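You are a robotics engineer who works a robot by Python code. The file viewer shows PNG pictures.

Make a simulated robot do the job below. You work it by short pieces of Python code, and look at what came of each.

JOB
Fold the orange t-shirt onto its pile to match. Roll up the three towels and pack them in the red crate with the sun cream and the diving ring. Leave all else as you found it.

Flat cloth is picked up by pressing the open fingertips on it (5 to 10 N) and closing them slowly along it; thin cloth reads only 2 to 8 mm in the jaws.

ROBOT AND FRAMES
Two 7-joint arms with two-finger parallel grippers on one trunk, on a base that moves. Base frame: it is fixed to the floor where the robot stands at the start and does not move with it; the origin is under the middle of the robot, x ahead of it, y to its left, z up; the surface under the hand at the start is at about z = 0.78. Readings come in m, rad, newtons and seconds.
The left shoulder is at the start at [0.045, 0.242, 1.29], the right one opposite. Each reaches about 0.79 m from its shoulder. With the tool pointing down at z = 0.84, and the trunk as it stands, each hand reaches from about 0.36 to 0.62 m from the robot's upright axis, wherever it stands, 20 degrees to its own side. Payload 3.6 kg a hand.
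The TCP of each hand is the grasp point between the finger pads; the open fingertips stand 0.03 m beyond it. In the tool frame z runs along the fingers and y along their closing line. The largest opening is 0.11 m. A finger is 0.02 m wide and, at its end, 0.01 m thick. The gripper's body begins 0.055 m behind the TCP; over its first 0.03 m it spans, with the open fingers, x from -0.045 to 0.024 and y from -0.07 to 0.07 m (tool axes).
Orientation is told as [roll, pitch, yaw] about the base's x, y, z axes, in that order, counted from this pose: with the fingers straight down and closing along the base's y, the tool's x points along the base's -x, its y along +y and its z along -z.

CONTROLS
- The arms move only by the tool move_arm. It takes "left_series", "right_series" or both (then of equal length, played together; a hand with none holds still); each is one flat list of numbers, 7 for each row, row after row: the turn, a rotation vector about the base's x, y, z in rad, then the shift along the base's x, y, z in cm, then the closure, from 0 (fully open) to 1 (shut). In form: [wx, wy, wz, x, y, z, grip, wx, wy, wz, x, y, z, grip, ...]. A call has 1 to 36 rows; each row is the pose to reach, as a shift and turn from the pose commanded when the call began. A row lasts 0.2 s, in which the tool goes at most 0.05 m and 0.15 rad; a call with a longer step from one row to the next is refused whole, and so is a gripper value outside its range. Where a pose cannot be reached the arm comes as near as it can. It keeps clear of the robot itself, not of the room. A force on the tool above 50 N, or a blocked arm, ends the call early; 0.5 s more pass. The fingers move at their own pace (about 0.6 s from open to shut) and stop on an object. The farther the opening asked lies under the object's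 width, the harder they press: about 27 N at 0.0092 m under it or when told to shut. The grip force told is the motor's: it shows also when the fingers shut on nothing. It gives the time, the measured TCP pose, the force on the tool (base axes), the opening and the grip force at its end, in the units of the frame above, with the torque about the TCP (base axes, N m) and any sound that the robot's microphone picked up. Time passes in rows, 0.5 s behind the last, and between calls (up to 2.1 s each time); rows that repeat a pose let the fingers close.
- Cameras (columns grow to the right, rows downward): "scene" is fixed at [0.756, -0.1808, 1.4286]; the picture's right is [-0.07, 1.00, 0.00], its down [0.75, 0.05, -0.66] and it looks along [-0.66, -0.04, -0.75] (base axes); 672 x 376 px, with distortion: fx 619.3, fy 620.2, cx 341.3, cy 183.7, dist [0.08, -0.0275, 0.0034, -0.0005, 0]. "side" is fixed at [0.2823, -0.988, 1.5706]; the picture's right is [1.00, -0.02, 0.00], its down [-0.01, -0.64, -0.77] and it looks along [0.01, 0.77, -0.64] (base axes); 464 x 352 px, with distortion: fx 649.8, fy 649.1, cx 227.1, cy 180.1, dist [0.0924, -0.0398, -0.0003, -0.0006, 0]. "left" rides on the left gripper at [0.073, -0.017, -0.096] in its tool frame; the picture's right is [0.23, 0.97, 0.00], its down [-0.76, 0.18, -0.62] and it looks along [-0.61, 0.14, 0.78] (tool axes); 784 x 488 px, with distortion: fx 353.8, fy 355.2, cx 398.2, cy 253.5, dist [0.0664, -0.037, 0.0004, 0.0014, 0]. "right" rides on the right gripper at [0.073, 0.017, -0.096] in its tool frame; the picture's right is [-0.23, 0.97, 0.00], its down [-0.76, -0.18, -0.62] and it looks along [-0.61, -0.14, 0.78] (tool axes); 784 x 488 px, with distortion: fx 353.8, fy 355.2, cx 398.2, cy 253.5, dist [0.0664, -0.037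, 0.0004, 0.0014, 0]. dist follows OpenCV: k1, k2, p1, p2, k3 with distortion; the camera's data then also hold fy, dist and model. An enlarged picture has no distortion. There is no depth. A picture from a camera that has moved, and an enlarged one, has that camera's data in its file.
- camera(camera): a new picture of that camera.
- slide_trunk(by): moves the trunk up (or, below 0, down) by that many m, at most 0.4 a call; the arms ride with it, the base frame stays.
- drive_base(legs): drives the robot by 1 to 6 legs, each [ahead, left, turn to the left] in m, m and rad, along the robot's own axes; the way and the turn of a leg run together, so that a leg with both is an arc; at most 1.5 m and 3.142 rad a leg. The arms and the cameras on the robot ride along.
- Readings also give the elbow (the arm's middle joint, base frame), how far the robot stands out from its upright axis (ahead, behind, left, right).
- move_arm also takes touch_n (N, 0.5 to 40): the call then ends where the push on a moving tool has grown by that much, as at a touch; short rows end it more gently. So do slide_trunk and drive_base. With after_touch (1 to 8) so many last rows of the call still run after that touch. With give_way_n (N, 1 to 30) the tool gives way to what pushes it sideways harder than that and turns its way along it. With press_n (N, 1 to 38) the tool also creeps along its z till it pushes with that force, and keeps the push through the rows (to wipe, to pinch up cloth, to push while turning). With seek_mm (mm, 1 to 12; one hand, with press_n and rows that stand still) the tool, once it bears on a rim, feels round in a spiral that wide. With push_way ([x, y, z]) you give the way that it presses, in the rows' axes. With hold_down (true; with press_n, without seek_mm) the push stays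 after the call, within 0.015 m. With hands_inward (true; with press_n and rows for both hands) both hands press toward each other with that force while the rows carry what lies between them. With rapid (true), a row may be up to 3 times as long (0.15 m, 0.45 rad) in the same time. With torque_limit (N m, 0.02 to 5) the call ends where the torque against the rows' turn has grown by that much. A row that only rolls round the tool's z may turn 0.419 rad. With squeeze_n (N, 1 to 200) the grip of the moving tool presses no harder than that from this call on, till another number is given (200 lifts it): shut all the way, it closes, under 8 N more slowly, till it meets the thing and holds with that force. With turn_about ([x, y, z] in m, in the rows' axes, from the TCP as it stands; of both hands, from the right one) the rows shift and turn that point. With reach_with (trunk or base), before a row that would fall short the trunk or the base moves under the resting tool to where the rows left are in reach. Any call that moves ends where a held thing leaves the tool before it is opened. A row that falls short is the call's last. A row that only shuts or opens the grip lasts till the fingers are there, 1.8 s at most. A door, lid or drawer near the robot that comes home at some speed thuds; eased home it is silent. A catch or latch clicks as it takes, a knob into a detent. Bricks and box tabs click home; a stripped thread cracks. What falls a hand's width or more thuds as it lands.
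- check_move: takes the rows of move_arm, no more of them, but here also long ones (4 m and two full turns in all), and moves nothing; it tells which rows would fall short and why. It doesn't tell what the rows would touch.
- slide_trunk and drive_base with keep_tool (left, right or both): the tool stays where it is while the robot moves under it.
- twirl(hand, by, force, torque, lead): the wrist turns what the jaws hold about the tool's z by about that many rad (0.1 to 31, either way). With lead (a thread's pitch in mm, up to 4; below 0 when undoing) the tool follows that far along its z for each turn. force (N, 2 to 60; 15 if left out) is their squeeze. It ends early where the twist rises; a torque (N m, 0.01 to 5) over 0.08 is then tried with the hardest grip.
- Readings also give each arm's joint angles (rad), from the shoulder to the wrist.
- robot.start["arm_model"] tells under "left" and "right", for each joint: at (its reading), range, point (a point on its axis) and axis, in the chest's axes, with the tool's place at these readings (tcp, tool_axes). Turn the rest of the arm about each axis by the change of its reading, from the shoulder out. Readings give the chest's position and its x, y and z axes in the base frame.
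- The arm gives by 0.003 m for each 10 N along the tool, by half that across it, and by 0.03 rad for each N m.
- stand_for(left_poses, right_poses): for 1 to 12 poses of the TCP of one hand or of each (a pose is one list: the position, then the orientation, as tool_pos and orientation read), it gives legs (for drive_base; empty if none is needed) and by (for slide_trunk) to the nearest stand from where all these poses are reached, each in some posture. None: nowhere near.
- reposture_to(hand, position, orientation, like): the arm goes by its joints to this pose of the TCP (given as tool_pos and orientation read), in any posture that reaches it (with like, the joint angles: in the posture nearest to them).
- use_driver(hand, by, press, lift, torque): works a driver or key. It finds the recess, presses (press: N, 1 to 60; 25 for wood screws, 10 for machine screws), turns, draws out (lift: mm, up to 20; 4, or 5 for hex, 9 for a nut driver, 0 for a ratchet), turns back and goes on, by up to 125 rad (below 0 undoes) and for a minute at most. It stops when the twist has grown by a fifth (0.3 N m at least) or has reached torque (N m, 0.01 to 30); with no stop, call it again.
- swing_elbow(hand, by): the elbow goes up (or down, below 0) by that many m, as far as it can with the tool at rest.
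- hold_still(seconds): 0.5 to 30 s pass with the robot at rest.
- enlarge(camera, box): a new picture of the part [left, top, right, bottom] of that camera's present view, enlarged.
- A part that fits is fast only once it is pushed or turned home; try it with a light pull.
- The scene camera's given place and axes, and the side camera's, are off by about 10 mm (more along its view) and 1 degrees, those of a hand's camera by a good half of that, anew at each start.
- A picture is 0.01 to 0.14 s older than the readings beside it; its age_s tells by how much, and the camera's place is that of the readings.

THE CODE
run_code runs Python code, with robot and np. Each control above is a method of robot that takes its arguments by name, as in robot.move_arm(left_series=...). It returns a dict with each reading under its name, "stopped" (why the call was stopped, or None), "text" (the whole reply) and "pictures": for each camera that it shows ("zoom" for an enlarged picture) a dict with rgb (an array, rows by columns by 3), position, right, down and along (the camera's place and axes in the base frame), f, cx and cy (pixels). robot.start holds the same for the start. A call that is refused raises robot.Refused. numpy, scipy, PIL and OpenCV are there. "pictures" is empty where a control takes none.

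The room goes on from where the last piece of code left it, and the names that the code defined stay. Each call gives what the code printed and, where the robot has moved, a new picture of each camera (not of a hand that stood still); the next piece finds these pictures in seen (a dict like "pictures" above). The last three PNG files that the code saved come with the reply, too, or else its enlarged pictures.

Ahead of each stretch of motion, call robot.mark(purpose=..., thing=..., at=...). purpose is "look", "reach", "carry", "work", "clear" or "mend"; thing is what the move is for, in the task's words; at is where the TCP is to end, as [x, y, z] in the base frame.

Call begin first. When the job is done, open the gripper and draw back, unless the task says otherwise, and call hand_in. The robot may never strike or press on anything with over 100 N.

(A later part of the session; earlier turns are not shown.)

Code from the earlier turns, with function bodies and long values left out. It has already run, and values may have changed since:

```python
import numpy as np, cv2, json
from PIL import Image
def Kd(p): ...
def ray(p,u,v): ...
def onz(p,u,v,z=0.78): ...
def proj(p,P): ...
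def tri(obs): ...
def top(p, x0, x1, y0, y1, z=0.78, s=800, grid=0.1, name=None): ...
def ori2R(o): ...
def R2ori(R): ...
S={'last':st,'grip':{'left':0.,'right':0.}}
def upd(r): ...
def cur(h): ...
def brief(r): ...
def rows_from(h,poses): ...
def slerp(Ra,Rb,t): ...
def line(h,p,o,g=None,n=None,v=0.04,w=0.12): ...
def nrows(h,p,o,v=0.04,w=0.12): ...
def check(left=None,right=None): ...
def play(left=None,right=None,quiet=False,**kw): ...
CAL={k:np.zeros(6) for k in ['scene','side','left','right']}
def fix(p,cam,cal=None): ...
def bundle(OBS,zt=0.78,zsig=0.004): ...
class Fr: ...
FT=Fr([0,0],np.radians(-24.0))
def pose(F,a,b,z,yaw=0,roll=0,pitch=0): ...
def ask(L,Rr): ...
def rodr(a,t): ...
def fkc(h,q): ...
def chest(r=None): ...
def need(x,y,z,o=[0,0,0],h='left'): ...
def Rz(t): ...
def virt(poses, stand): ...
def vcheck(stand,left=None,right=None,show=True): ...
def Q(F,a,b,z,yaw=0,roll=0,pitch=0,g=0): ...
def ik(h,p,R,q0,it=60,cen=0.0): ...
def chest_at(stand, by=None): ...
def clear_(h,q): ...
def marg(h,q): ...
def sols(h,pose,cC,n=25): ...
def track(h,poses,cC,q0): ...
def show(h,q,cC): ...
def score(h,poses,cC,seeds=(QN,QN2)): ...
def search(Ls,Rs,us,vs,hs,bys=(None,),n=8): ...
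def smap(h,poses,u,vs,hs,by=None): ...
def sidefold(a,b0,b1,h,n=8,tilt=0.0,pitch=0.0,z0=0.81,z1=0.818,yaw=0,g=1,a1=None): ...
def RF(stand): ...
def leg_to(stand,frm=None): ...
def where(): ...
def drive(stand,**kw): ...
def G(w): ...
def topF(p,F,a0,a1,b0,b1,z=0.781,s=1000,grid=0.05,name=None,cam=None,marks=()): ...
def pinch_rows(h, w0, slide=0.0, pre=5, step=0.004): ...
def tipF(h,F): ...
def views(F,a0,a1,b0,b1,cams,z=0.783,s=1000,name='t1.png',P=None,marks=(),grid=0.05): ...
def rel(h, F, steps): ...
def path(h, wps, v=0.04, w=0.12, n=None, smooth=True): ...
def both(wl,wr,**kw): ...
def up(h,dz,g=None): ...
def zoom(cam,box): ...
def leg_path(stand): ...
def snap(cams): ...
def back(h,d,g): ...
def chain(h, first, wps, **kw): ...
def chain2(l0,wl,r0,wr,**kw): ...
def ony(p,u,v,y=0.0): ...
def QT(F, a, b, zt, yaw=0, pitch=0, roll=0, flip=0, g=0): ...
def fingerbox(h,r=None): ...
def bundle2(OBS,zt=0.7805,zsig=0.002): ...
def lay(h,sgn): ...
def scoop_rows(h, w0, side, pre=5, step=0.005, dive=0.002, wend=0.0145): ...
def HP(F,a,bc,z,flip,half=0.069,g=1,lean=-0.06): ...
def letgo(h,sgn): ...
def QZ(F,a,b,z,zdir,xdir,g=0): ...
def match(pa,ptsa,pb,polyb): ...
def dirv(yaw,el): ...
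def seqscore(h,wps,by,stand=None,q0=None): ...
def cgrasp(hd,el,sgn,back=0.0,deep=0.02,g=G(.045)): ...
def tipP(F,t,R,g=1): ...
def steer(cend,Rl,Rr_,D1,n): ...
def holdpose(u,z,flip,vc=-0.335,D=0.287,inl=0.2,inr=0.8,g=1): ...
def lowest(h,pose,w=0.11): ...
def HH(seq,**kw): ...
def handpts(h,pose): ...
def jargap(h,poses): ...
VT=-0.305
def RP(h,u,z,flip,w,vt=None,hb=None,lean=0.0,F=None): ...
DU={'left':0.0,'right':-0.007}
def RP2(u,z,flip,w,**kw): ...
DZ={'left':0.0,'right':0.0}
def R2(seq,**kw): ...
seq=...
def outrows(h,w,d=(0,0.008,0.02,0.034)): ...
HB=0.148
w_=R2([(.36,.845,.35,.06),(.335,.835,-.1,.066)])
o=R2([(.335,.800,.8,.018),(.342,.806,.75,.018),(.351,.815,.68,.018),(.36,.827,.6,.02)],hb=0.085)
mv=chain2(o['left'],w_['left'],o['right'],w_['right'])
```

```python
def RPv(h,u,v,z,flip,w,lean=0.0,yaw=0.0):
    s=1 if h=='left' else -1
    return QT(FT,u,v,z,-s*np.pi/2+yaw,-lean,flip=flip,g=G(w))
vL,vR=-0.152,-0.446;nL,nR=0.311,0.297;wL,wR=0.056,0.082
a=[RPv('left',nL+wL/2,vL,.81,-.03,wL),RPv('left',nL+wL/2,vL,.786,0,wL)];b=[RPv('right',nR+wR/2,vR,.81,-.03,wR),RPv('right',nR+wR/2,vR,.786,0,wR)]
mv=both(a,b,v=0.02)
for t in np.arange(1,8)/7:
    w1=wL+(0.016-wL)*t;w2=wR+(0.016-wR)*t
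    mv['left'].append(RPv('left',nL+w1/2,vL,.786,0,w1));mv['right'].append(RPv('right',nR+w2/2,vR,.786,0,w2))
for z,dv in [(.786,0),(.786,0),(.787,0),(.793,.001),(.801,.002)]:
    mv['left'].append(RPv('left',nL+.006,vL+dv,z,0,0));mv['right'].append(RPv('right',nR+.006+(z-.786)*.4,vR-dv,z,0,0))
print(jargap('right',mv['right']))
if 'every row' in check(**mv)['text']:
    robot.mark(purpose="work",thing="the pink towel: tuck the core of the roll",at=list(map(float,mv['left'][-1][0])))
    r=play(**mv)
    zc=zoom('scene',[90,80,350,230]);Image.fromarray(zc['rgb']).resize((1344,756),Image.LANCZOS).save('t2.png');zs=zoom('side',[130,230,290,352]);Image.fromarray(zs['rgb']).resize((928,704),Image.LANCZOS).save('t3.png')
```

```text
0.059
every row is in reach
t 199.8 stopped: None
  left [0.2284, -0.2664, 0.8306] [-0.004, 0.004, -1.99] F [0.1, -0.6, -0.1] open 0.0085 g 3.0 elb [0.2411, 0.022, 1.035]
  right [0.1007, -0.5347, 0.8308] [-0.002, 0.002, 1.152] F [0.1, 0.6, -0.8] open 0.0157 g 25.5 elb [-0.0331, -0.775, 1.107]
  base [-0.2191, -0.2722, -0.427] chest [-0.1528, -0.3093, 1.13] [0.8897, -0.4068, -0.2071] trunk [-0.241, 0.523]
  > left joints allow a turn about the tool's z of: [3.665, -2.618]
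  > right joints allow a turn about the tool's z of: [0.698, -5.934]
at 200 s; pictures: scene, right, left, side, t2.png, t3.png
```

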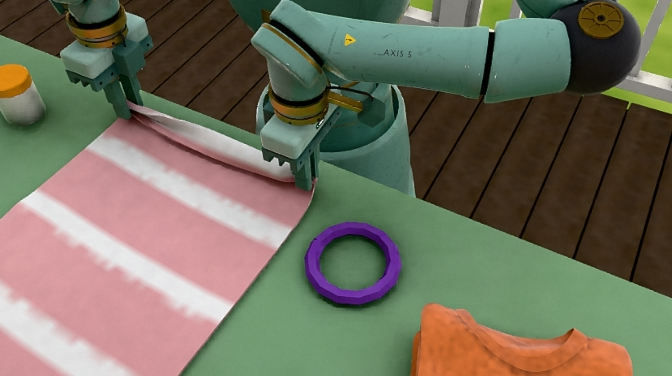

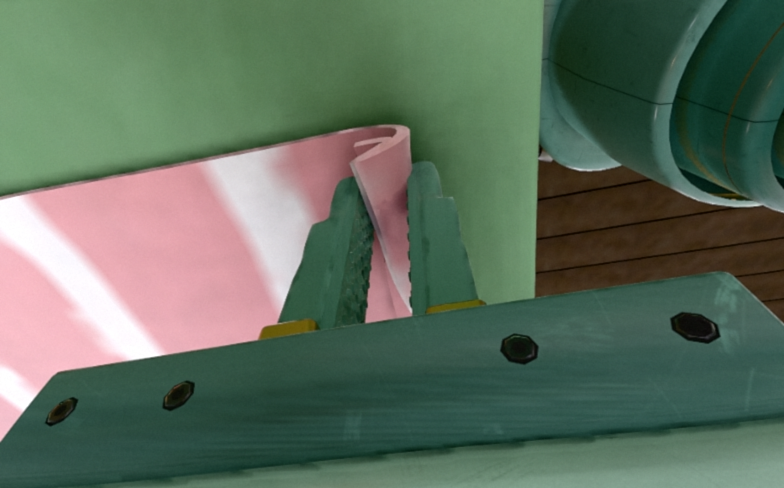

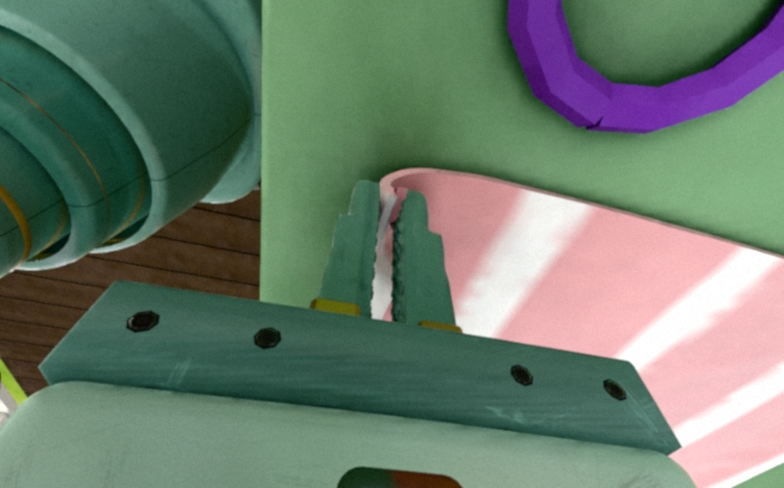

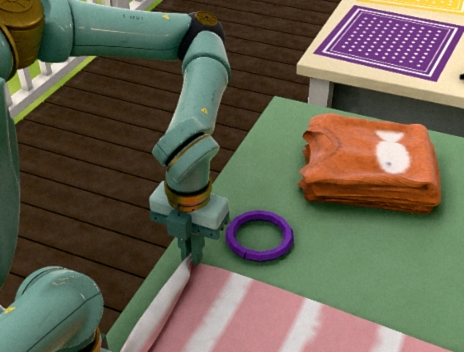

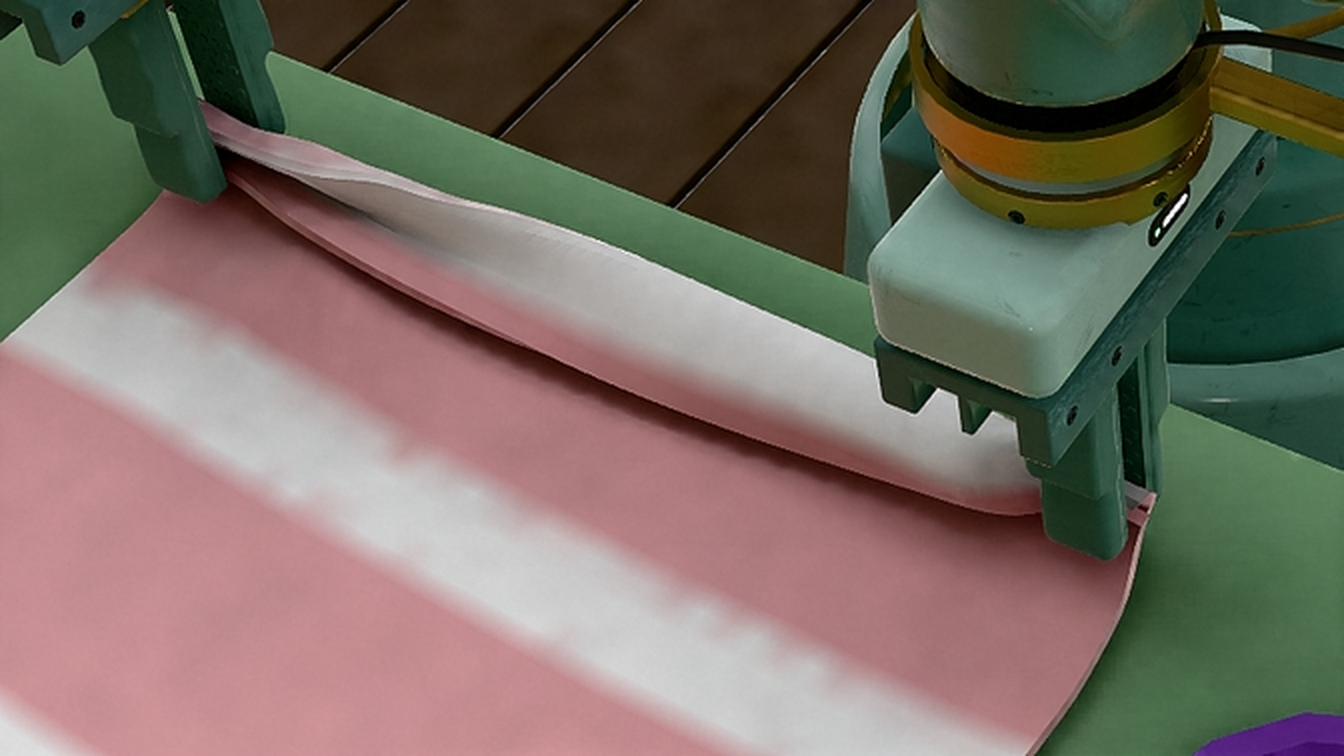

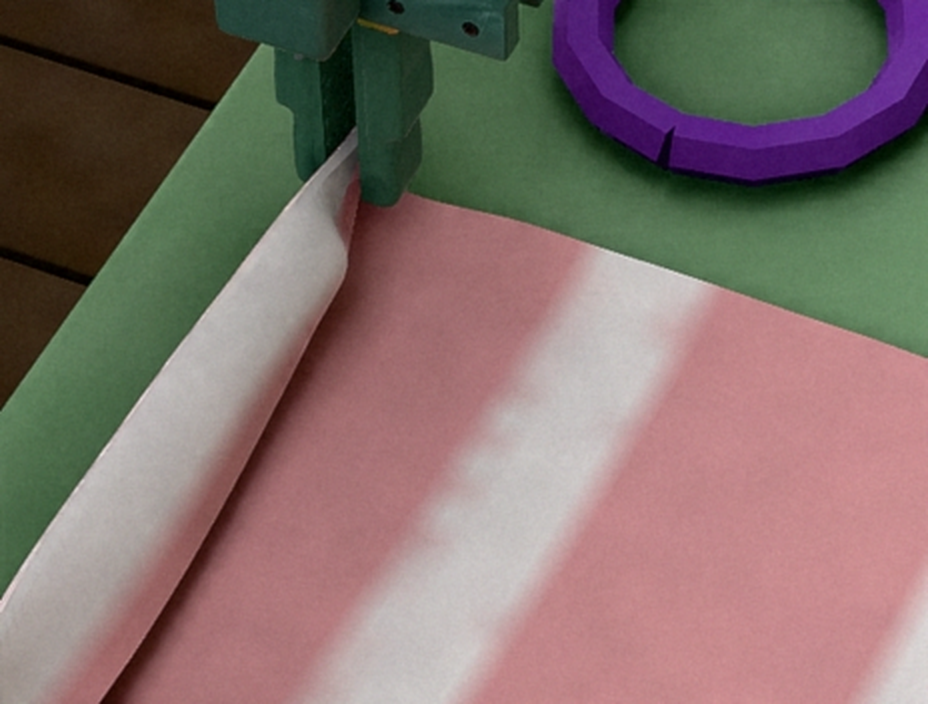

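```python
tl=tipF('left',FT);tr=tipF('right',FT);print(tl,tr)
prof=[(0,.806,.08,.002),(.001,.810,.2,.003),(.002,.812,.33,.004),(.004,.812,.46,.004),(.007,.810,.58,.004),(.011,.806,.68,.004),(.016,.802,.75,.004),(.022,.798,.78,.004),(.027,.795,.78,.004)]
mv=dict(left=[RPv('left',tl[0]+du,tl[1]+dv,z,f,0) for du,z,f,dv in prof],right=[RPv('right',tr[0]+du,tr[1]-dv,z+.002,f,0) for du,z,f,dv in prof])
print(jargap('right',mv['right']),lowest('left',mv['left'][-1]))
if 'every row' in check(**mv)['text']:
    robot.mark(purpose="work",thing="the pink towel: roll it",at=list(map(float,mv['left'][-1][0])))
    r=play(**mv)
    zc=zoom('scene',[90,80,350,230]);Image.fromarray(zc['rgb']).resize((1344,756),Image.LANCZOS).save('t2.png');zs=zoom('side',[130,230,290,352]);Image.fromarray(zs['rgb']).resize((928,704),Image.LANCZOS).save('t3.png')
```

```text
[ 0.31688846 -0.15034982  0.80060048] [ 0.30953612 -0.44757437  0.80080012]
0.046 0.8061980913870149
every row is in reach
t 202.0 stopped: None
  left [0.2743, -0.2831, 0.8166] [-0.777, -0.003, -1.989] F [0.0, -3.5, 1.0] open 0.0083 g 3.3 elb [0.2668, -0.093, 1.0411]
  right [0.1433, -0.5574, 0.8183] [0.787, -0.004, 1.153] F [-0.6, 2.9, -0.5] open 0.0155 g 25.4 elb [0.0221, -0.708, 1.0739]
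  base [-0.2191, -0.2722, -0.427] chest [-0.1527, -0.3092, 1.13] [0.8897, -0.4068, -0.2071] trunk [-0.241, 0.523]
  > left joints allow a turn about the tool's z of: [3.316, -3.142]
  > right joints allow a turn about the tool's z of: [1.222, -4.538]
at 202 s; pictures: scene, right, left, side, t2.png, t3.png
```

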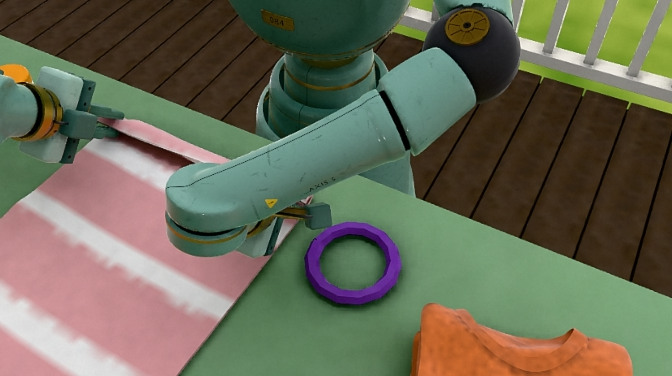

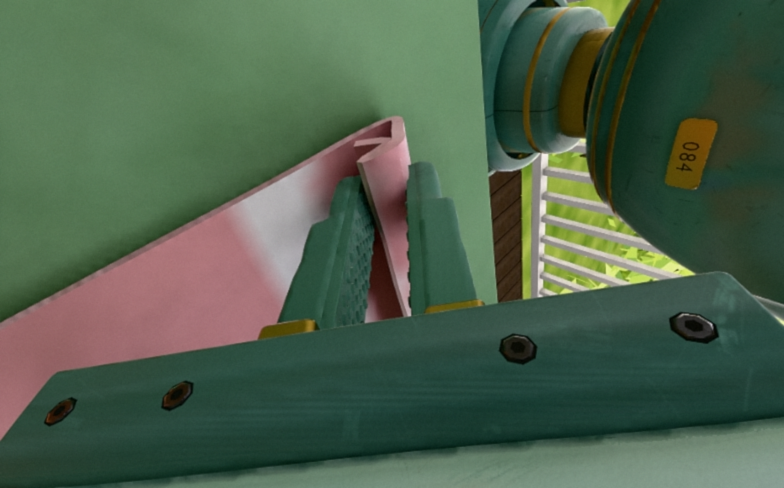

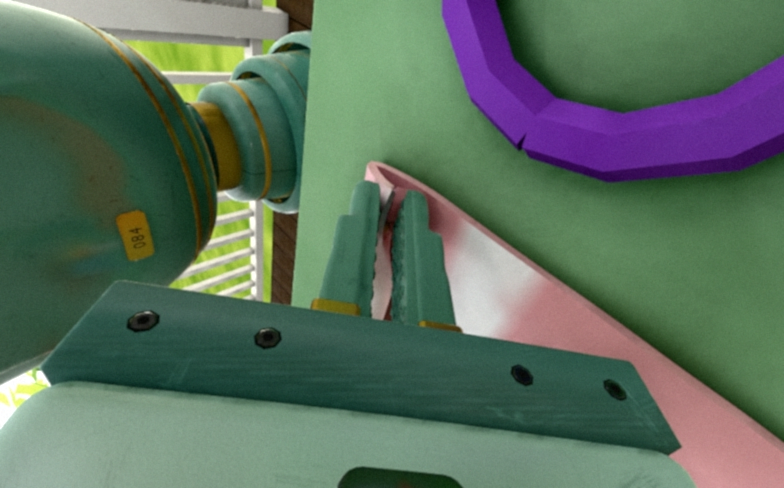

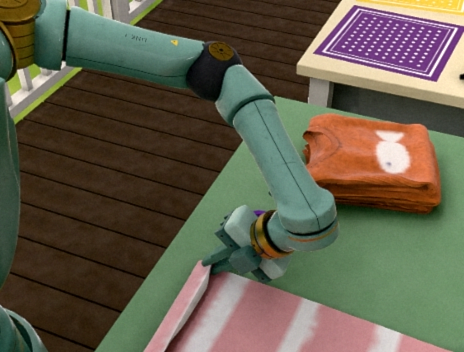

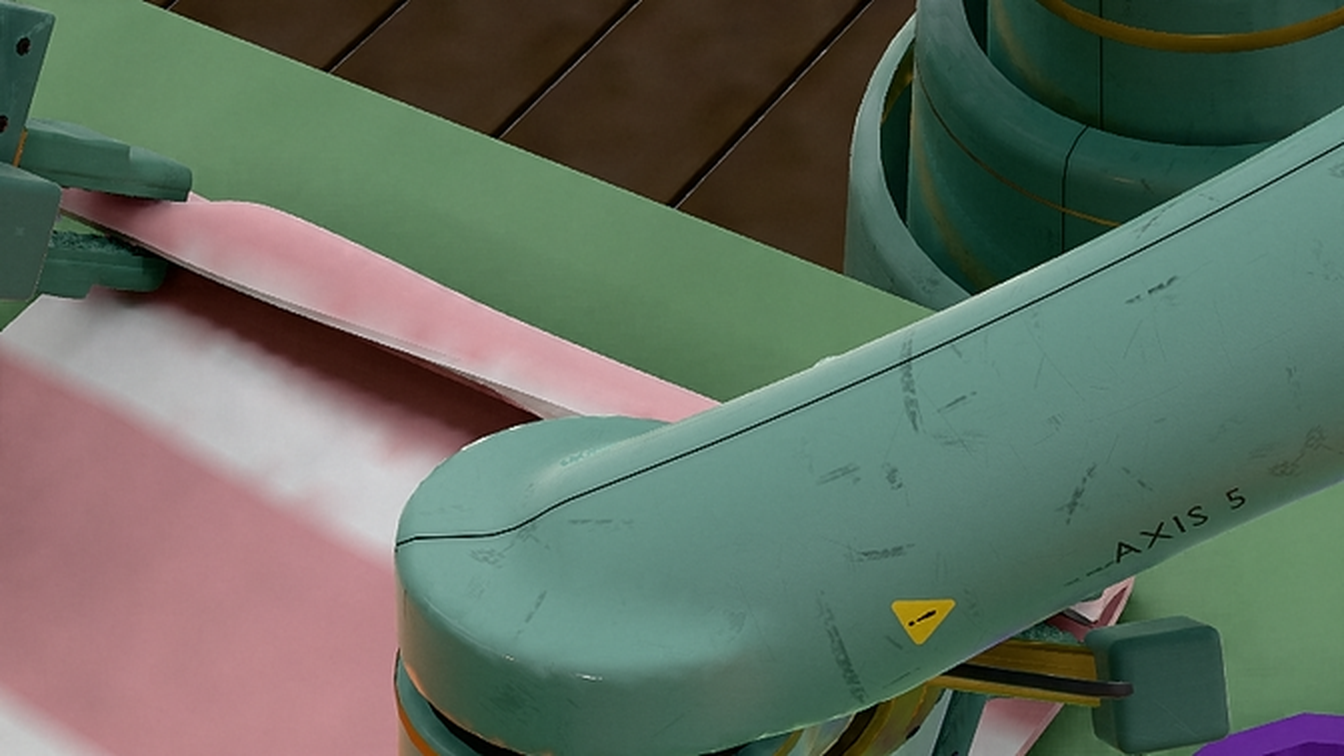

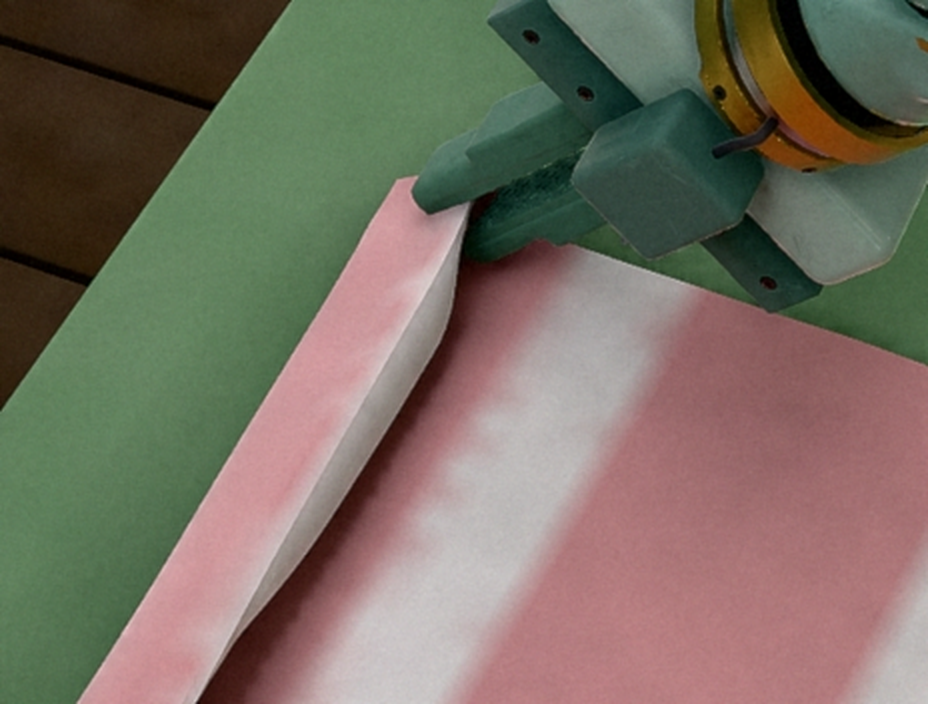

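```python
import inspect
where()
print(DU,DZ,VT,HB)
```

```text
{'left': 0.0, 'right': -0.007} {'left': 0.0, 'right': 0.0} -0.305 0.148
at 202 s; pictures: none, as the robot has not moved
```

```python
P=snap(['scene','side','left','right'])
a=zoom('scene',[90,80,350,230]);b=zoom('side',[130,230,290,352])
Image.fromarray(a['rgb']).save('t1.png');Image.fromarray(b['rgb']).save('t2.png')
Image.fromarray(np.hstack([P['left']['rgb'],P['right']['rgb']])).save('t3.png')
print(tipF('left',FT),tipF('right',FT))
print(S['last']['text'])
```

```text
[ 0.34469841 -0.14713524  0.79520949] [ 0.33637883 -0.45086316  0.79712097]
time_s: 202.0
left_tool_pos: [0.2743, -0.2831, 0.8166]
left_orientation: [-0.777, -0.003, -1.989]
left_contact_force: [0.0, -3.5, 1.0]
left_wrist_torque: [0.02, 0.01, -0.02]
left_opening: 0.0083
left_gripper_force: 3.3
left_joint angles: [1.497, 0.518, -1.674, 1.243, 2.8, -2.323, 0.045]
left_elbow: [0.2668, -0.093, 1.0411]
right_tool_pos: [0.1433, -0.5574, 0.8183]
right_orientation: [0.787, -0.004, 1.153]
right_contact_force: [-0.6, 2.9, -0.5]
right_wrist_torque: [0.02, -0.08, -0.05]
right_opening: 0.0155
right_gripper_force: 25.4
right_joint angles: [1.656, 0.241, -1.983, 1.147, -1.583, 2.033, 1.677]
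right_elbow: [0.0221, -0.708, 1.0739]
left joints allow a turn about the tool's z of: [3.316, -3.142]
right joints allow a turn about the tool's z of: [1.222, -4.538]
trunk travel left (down, up): [-0.241, 0.523]
robot x, y, heading: [-0.2191, -0.2722, -0.427]
stands out: [0.65, 0.32, 0.44, 0.37]
chest position: [-0.1527, -0.3092, 1.13]
chest axes: [[0.8897, -0.4068, -0.2071], [0.4158, 0.9095, -0.0001], [0.1884, -0.086, 0.9783]]
at 202 s; pictures: t1.png, t2.png, t3.png
```

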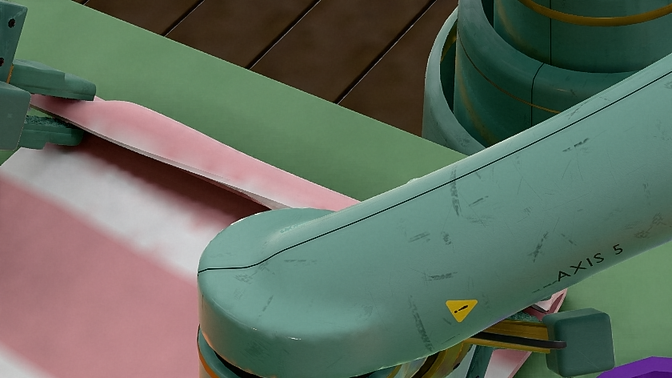

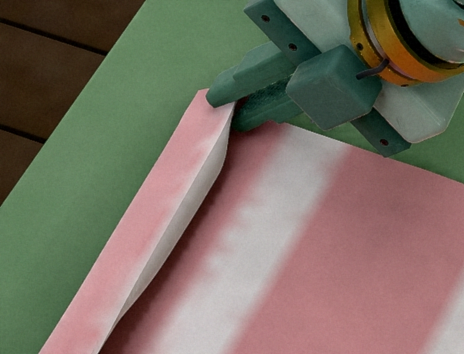

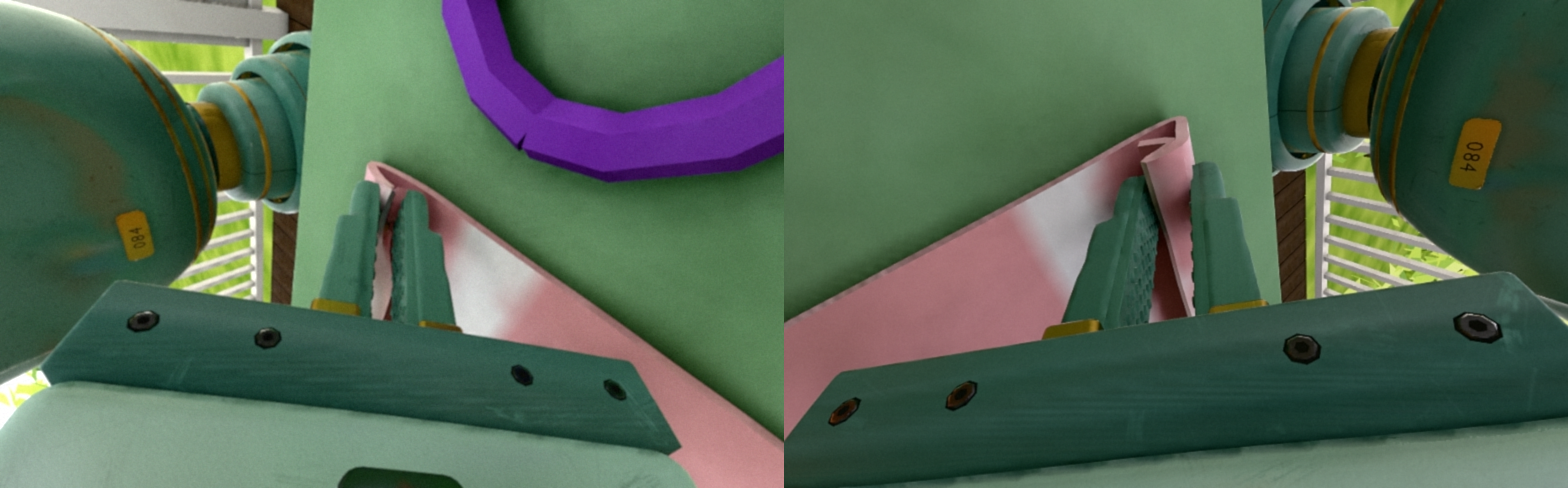

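```python
robot.mark(purpose='work',thing='pink towel',at=list(FT.w(0.40,-0.305,0.87)))
seq=[(0.346,0.797,0.78,0.016),(0.349,0.800,0.78,0.022),(0.353,0.803,0.77,0.025),(0.359,0.806,0.75,0.027),(0.367,0.809,0.72,0.028),(0.376,0.813,0.68,0.028),(0.385,0.820,0.62,0.03),(0.39,0.832,0.52,0.035),(0.388,0.846,0.4,0.04)]
R=R2(seq,hb=0.152)
print(min(lowest('left',p) for p in R['left']),jargap('right',R['right']))
check(**R)
r=play(**R)
a=zoom('scene',[90,80,350,230]);b=zoom('side',[130,230,290,352])
Image.fromarray(a['rgb']).save('t1.png');Image.fromarray(b['rgb']).save('t2.png')
```

```text
0.8081980913870149 0.046
every row is in reach
t 204.6 stopped: None
  left [0.3022, -0.3016, 0.8735] [-0.398, 0.0, -1.99] F [0.7, -1.1, 1.1] open 0.0403 g 0.1 elb [0.2711, -0.0598, 1.0701]
  right [0.1726, -0.578, 0.8738] [0.393, 0.0, 1.15] F [-1.1, -0.2, -0.7] open 0.04 g 0.1 elb [-0.0031, -0.7451, 1.1281]
  base [-0.2191, -0.2722, -0.427] chest [-0.1534, -0.3091, 1.1309] [0.89, -0.4069, -0.2056] trunk [-0.241, 0.523]
  > left joints allow a turn about the tool's z of: [3.665, -3.491]
  > right joints allow a turn about the tool's z of: [1.047, -4.887]
at 205 s; pictures: scene, right, left, side, t1.png, t2.png
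```

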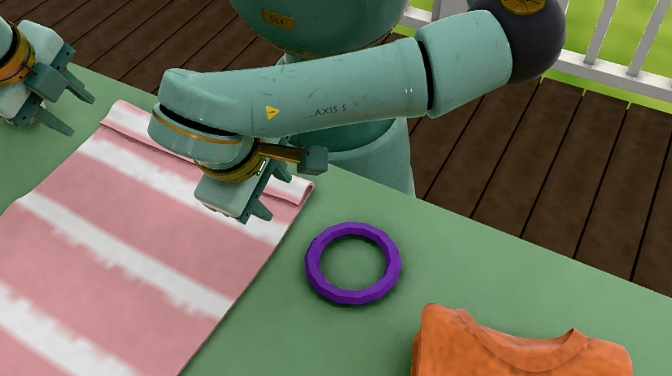

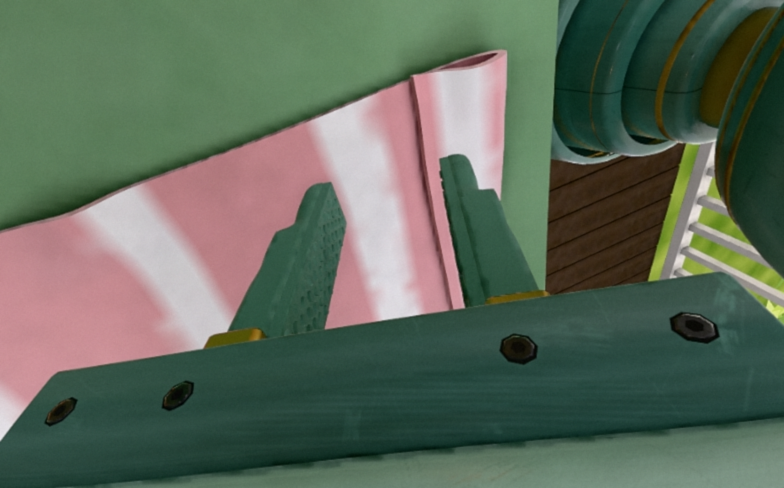

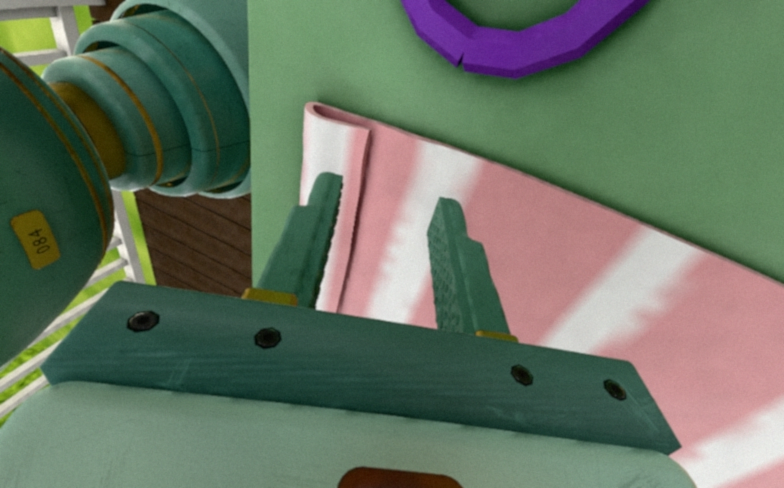

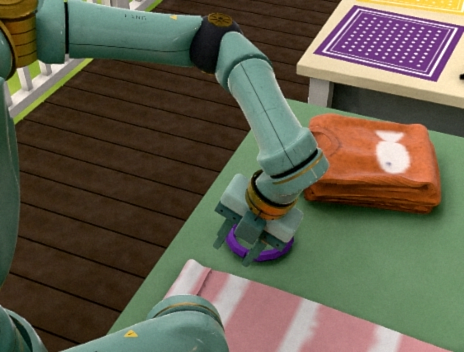

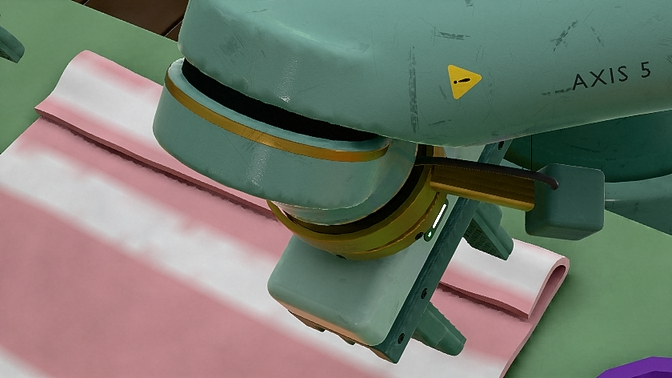

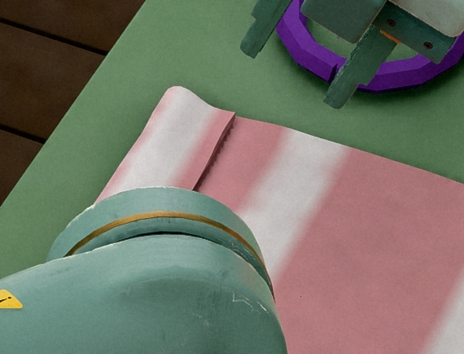

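```python
views(FT,0.26,0.46,-0.52,-0.08,['left','right'],z=0.788,s=1700,grid=0.02,name='t1.png')
views(FT,0.26,0.86,-0.52,-0.08,['scene','side'],z=0.786,s=1200,grid=0.05,name='t2.png')
```

```text
at 205 s; pictures: t1.png, t2.png
```

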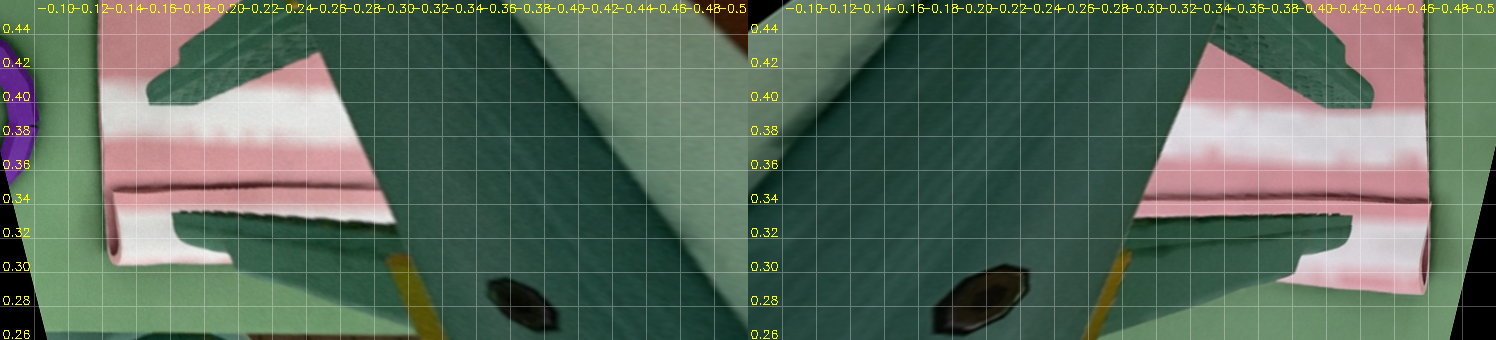

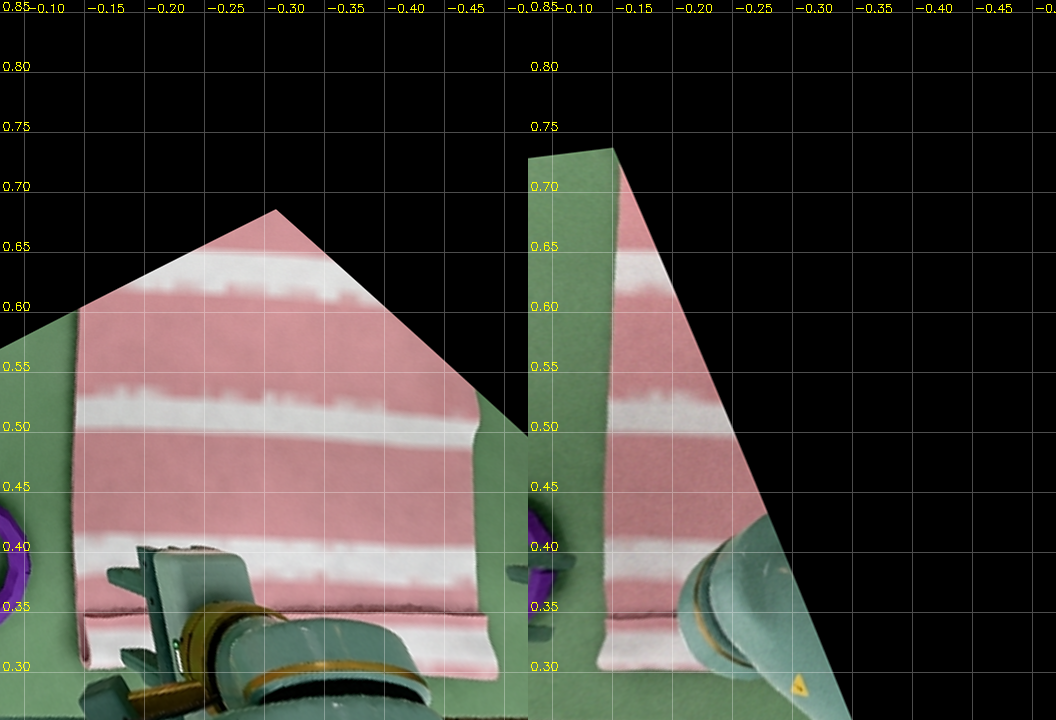

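```python
VT=-0.300;HB=0.151
HS=('left','right');SG={'left':1,'right':-1}
def FPz(h,uF,zF,f,w,v,wc=None,lean=0.0,yaw=0.0):
    # pose from the far fingertip's inner corner; w: true gap, wc: commanded gap
    return RPv(h,uF-w/2*np.cos(f),v,zF+w/2*np.sin(f),f,w if wc is None else wc,lean,yaw)
ub={'left':0.306,'right':0.288}
R={}
for h in HS:
    v=VT+SG[h]*HB;uF=ub[h]+0.030
    R[h]=[FPz(h,uF+0.012,0.832,0.02,0.040,v),FPz(h,uF,0.806,-0.17,0.040,v),FPz(h,uF,0.7885,-0.17,0.040,v)]
A=both(R['left'],R['right'],v=0.022,w=0.12)
for h in HS:
    v=VT+SG[h]*HB;uF=ub[h]+0.030
    A[h]+=[FPz(h,uF,0.7885,-0.17,0.040,v)]
    A[h]+=[FPz(h,uF-du,z,f,w,v,wc) for du,z,f,w,wc in[(0,0.7875,-0.17,0.034,None),(0,0.7865,-0.17,0.028,None),(0.001,0.786,-0.15,0.022,None),(0.001,0.786,-0.12,0.016,None),(0.002,0.786,-0.1,0.011,0),(0.002,0.786,-0.1,0.010,0)]]
robot.mark(purpose='work',thing='pink towel',at=list(FT.w(0.325,-0.30,0.816)))
check(**A);r=play(**A)
def look2(bl=[250,40,560,300],br=[230,40,540,300],name='t1.png'):
    Image.fromarray(np.hstack([zoom('left',bl)['rgb'],zoom('right',br)['rgb']])).save(name)
look2()
```

```text
every row is in reach
t 208.0 stopped: None
  left [0.2369, -0.2691, 0.8167] [0.098, -0.004, -1.99] F [-0.7, 0.0, 2.6] open 0.0078 g 5.2 elb [0.2351, 0.0272, 1.0248]
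  right [0.0975, -0.5366, 0.8156] [-0.099, 0.005, 1.153] F [-0.8, 0.3, 2.2] open 0.0045 g 26.5 elb [-0.0309, -0.7741, 1.1068]
  base [-0.2191, -0.2722, -0.427] chest [-0.1532, -0.3092, 1.1299] [0.8898, -0.4069, -0.2066] trunk [-0.241, 0.523]
  > left joints allow a turn about the tool's z of: [3.316, -2.618]
  > right joints allow a turn about the tool's z of: [0.698, -6.283]
at 208 s; pictures: scene, right, left, side, t1.png
```

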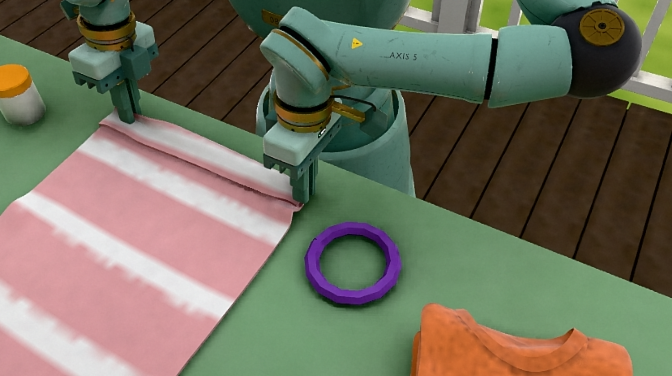

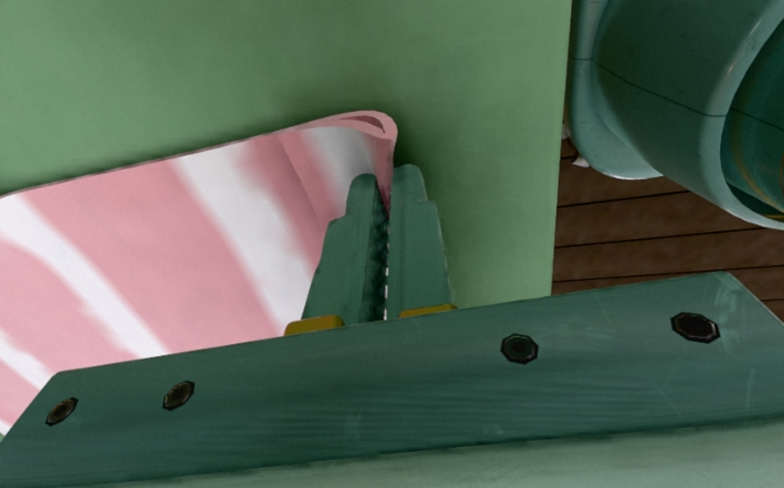

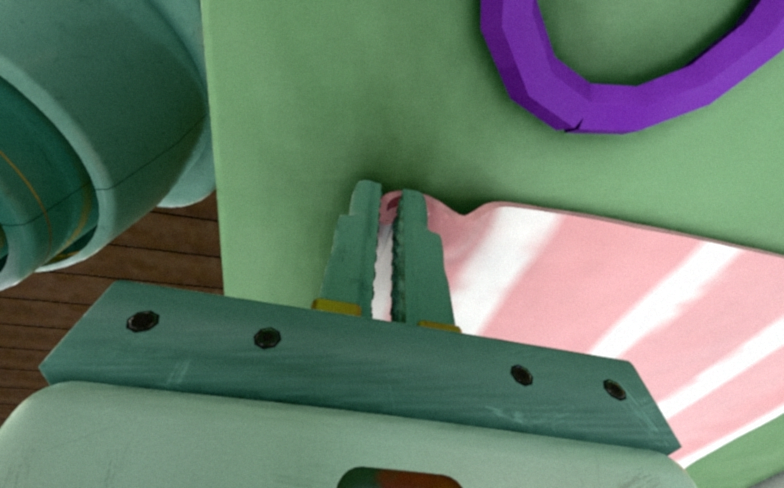

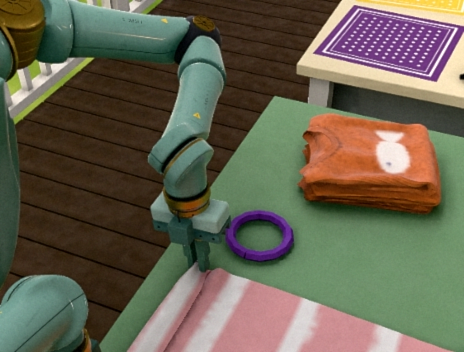

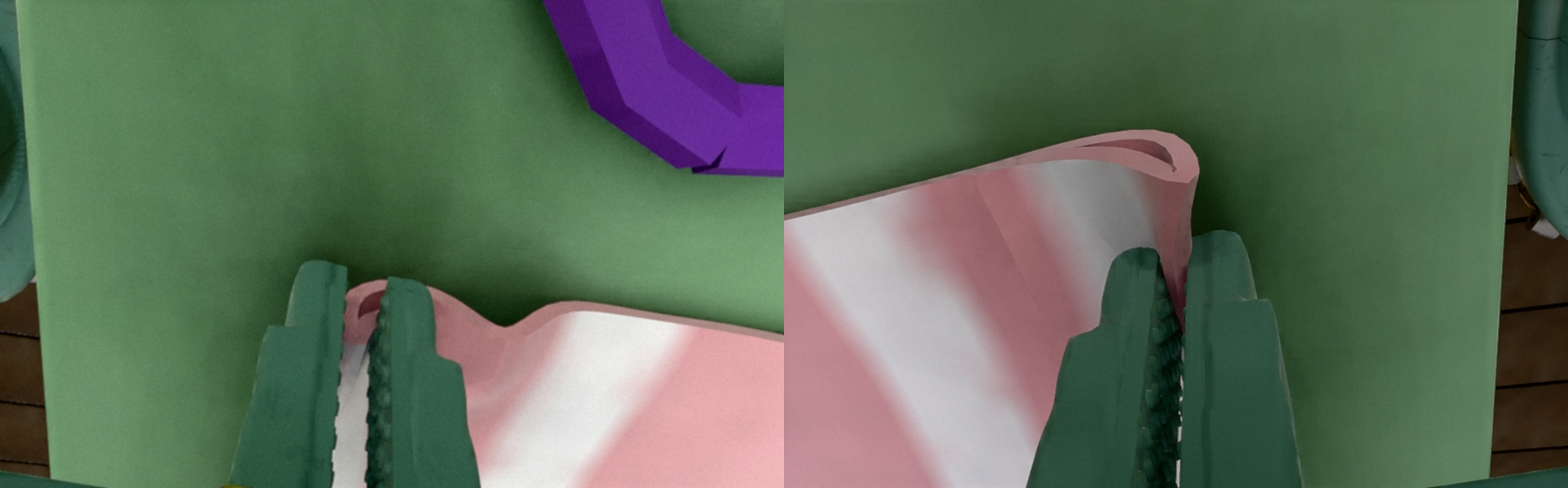

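```python
print(CAL)
views(FT,0.26,0.46,-0.52,-0.08,['left','right'],z=0.786,s=1700,grid=0.02,name='t1.png')
a=zoom('scene',[80,80,340,230]);b=zoom('side',[130,230,290,352])
Image.fromarray(a['rgb']).save('t2.png');Image.fromarray(b['rgb']).save('t3.png')
print(tipF('left',FT),tipF('right',FT))
```

```text
{'scene': array([ 0.01026705,  0.0072366 , -0.00143815, -0.00075461,  0.0070142 ,
        0.00542244]), 'side': array([ 0.00308149,  0.00836604, -0.00853778, -0.00377993, -0.00183519,
       -0.00112117]), 'left': array([ 0.00067805, -0.00177074,  0.00779744,  0.00389628,  0.00012655,
       -0.01009143]), 'right': array([-0.000392  , -0.00124405,  0.00685106,  0.00336612,  0.00336399,
        0.00637644])}
[ 0.32880701 -0.14959955  0.78684418] [ 0.31029088 -0.45069772  0.78574727]
at 208 s; pictures: t1.png, t2.png, t3.png
```

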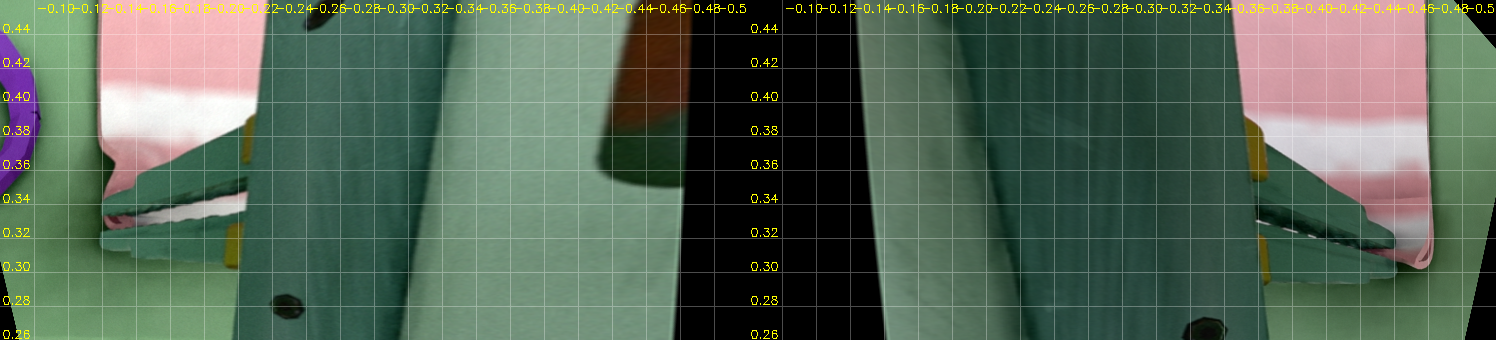

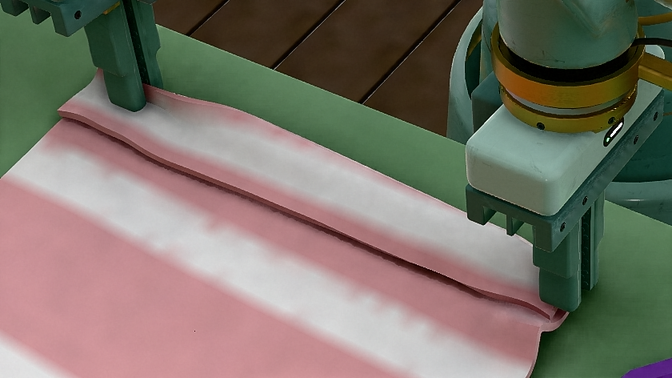

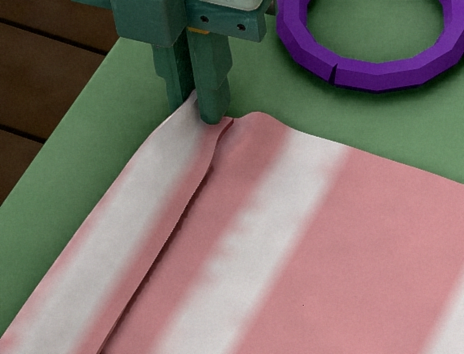

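```python
VT=-0.309
def arc(h,pts,v0,v1=None):
    v1=v0 if v1 is None else v1
    return [RPv(h,u,v0+(v1-v0)*min(1,(i+1)/3),z,f,w) for i,(u,z,f,w) in enumerate(pts)]
L=arc('left',[(0.329,0.793,0.0,0),(0.331,0.801,0.12,0),(0.336,0.808,0.25,0),(0.344,0.813,0.38,0),(0.353,0.814,0.5,0),(0.362,0.811,0.6,0),(0.370,0.806,0.68,0),(0.375,0.801,0.72,0)],-0.1495,-0.148)
Rr=arc('right',[(0.311,0.795,0.0,0),(0.315,0.805,0.12,0),(0.322,0.813,0.25,0),(0.333,0.819,0.38,0),(0.345,0.820,0.5,0),(0.357,0.816,0.6,0),(0.368,0.809,0.68,0),(0.375,0.802,0.72,0)],-0.451,-0.452)
check(L,Rr);r=play(L,Rr,squeeze_n=200)
look2()
a=zoom('scene',[80,80,340,230]);b=zoom('side',[130,230,290,352])
Image.fromarray(a['rgb']).save('t2.png');Image.fromarray(b['rgb']).save('t3.png')
```

```text
every row is in reach
t 210.3 stopped: None
  left [0.3016, -0.2955, 0.8227] [-0.718, 0.005, -1.995] F [1.2, -1.2, 1.1] open 0.004 g 26.9 elb [0.268, -0.1122, 1.0469]
  right [0.1773, -0.574, 0.8238] [0.719, -0.002, 1.147] F [-1.8, 0.3, -0.8] open 0.0042 g 27.1 elb [0.034, -0.6902, 1.0829]
  base [-0.2191, -0.2722, -0.427] chest [-0.1528, -0.3093, 1.1299] [0.8897, -0.4068, -0.2071] trunk [-0.241, 0.523]
  > left joints allow a turn about the tool's z of: [3.316, -3.142]
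  > right joints allow a turn about the tool's z of: [1.396, -4.538]
at 210 s; pictures: scene, right, left, side, t1.png, t2.png, t3.png
```

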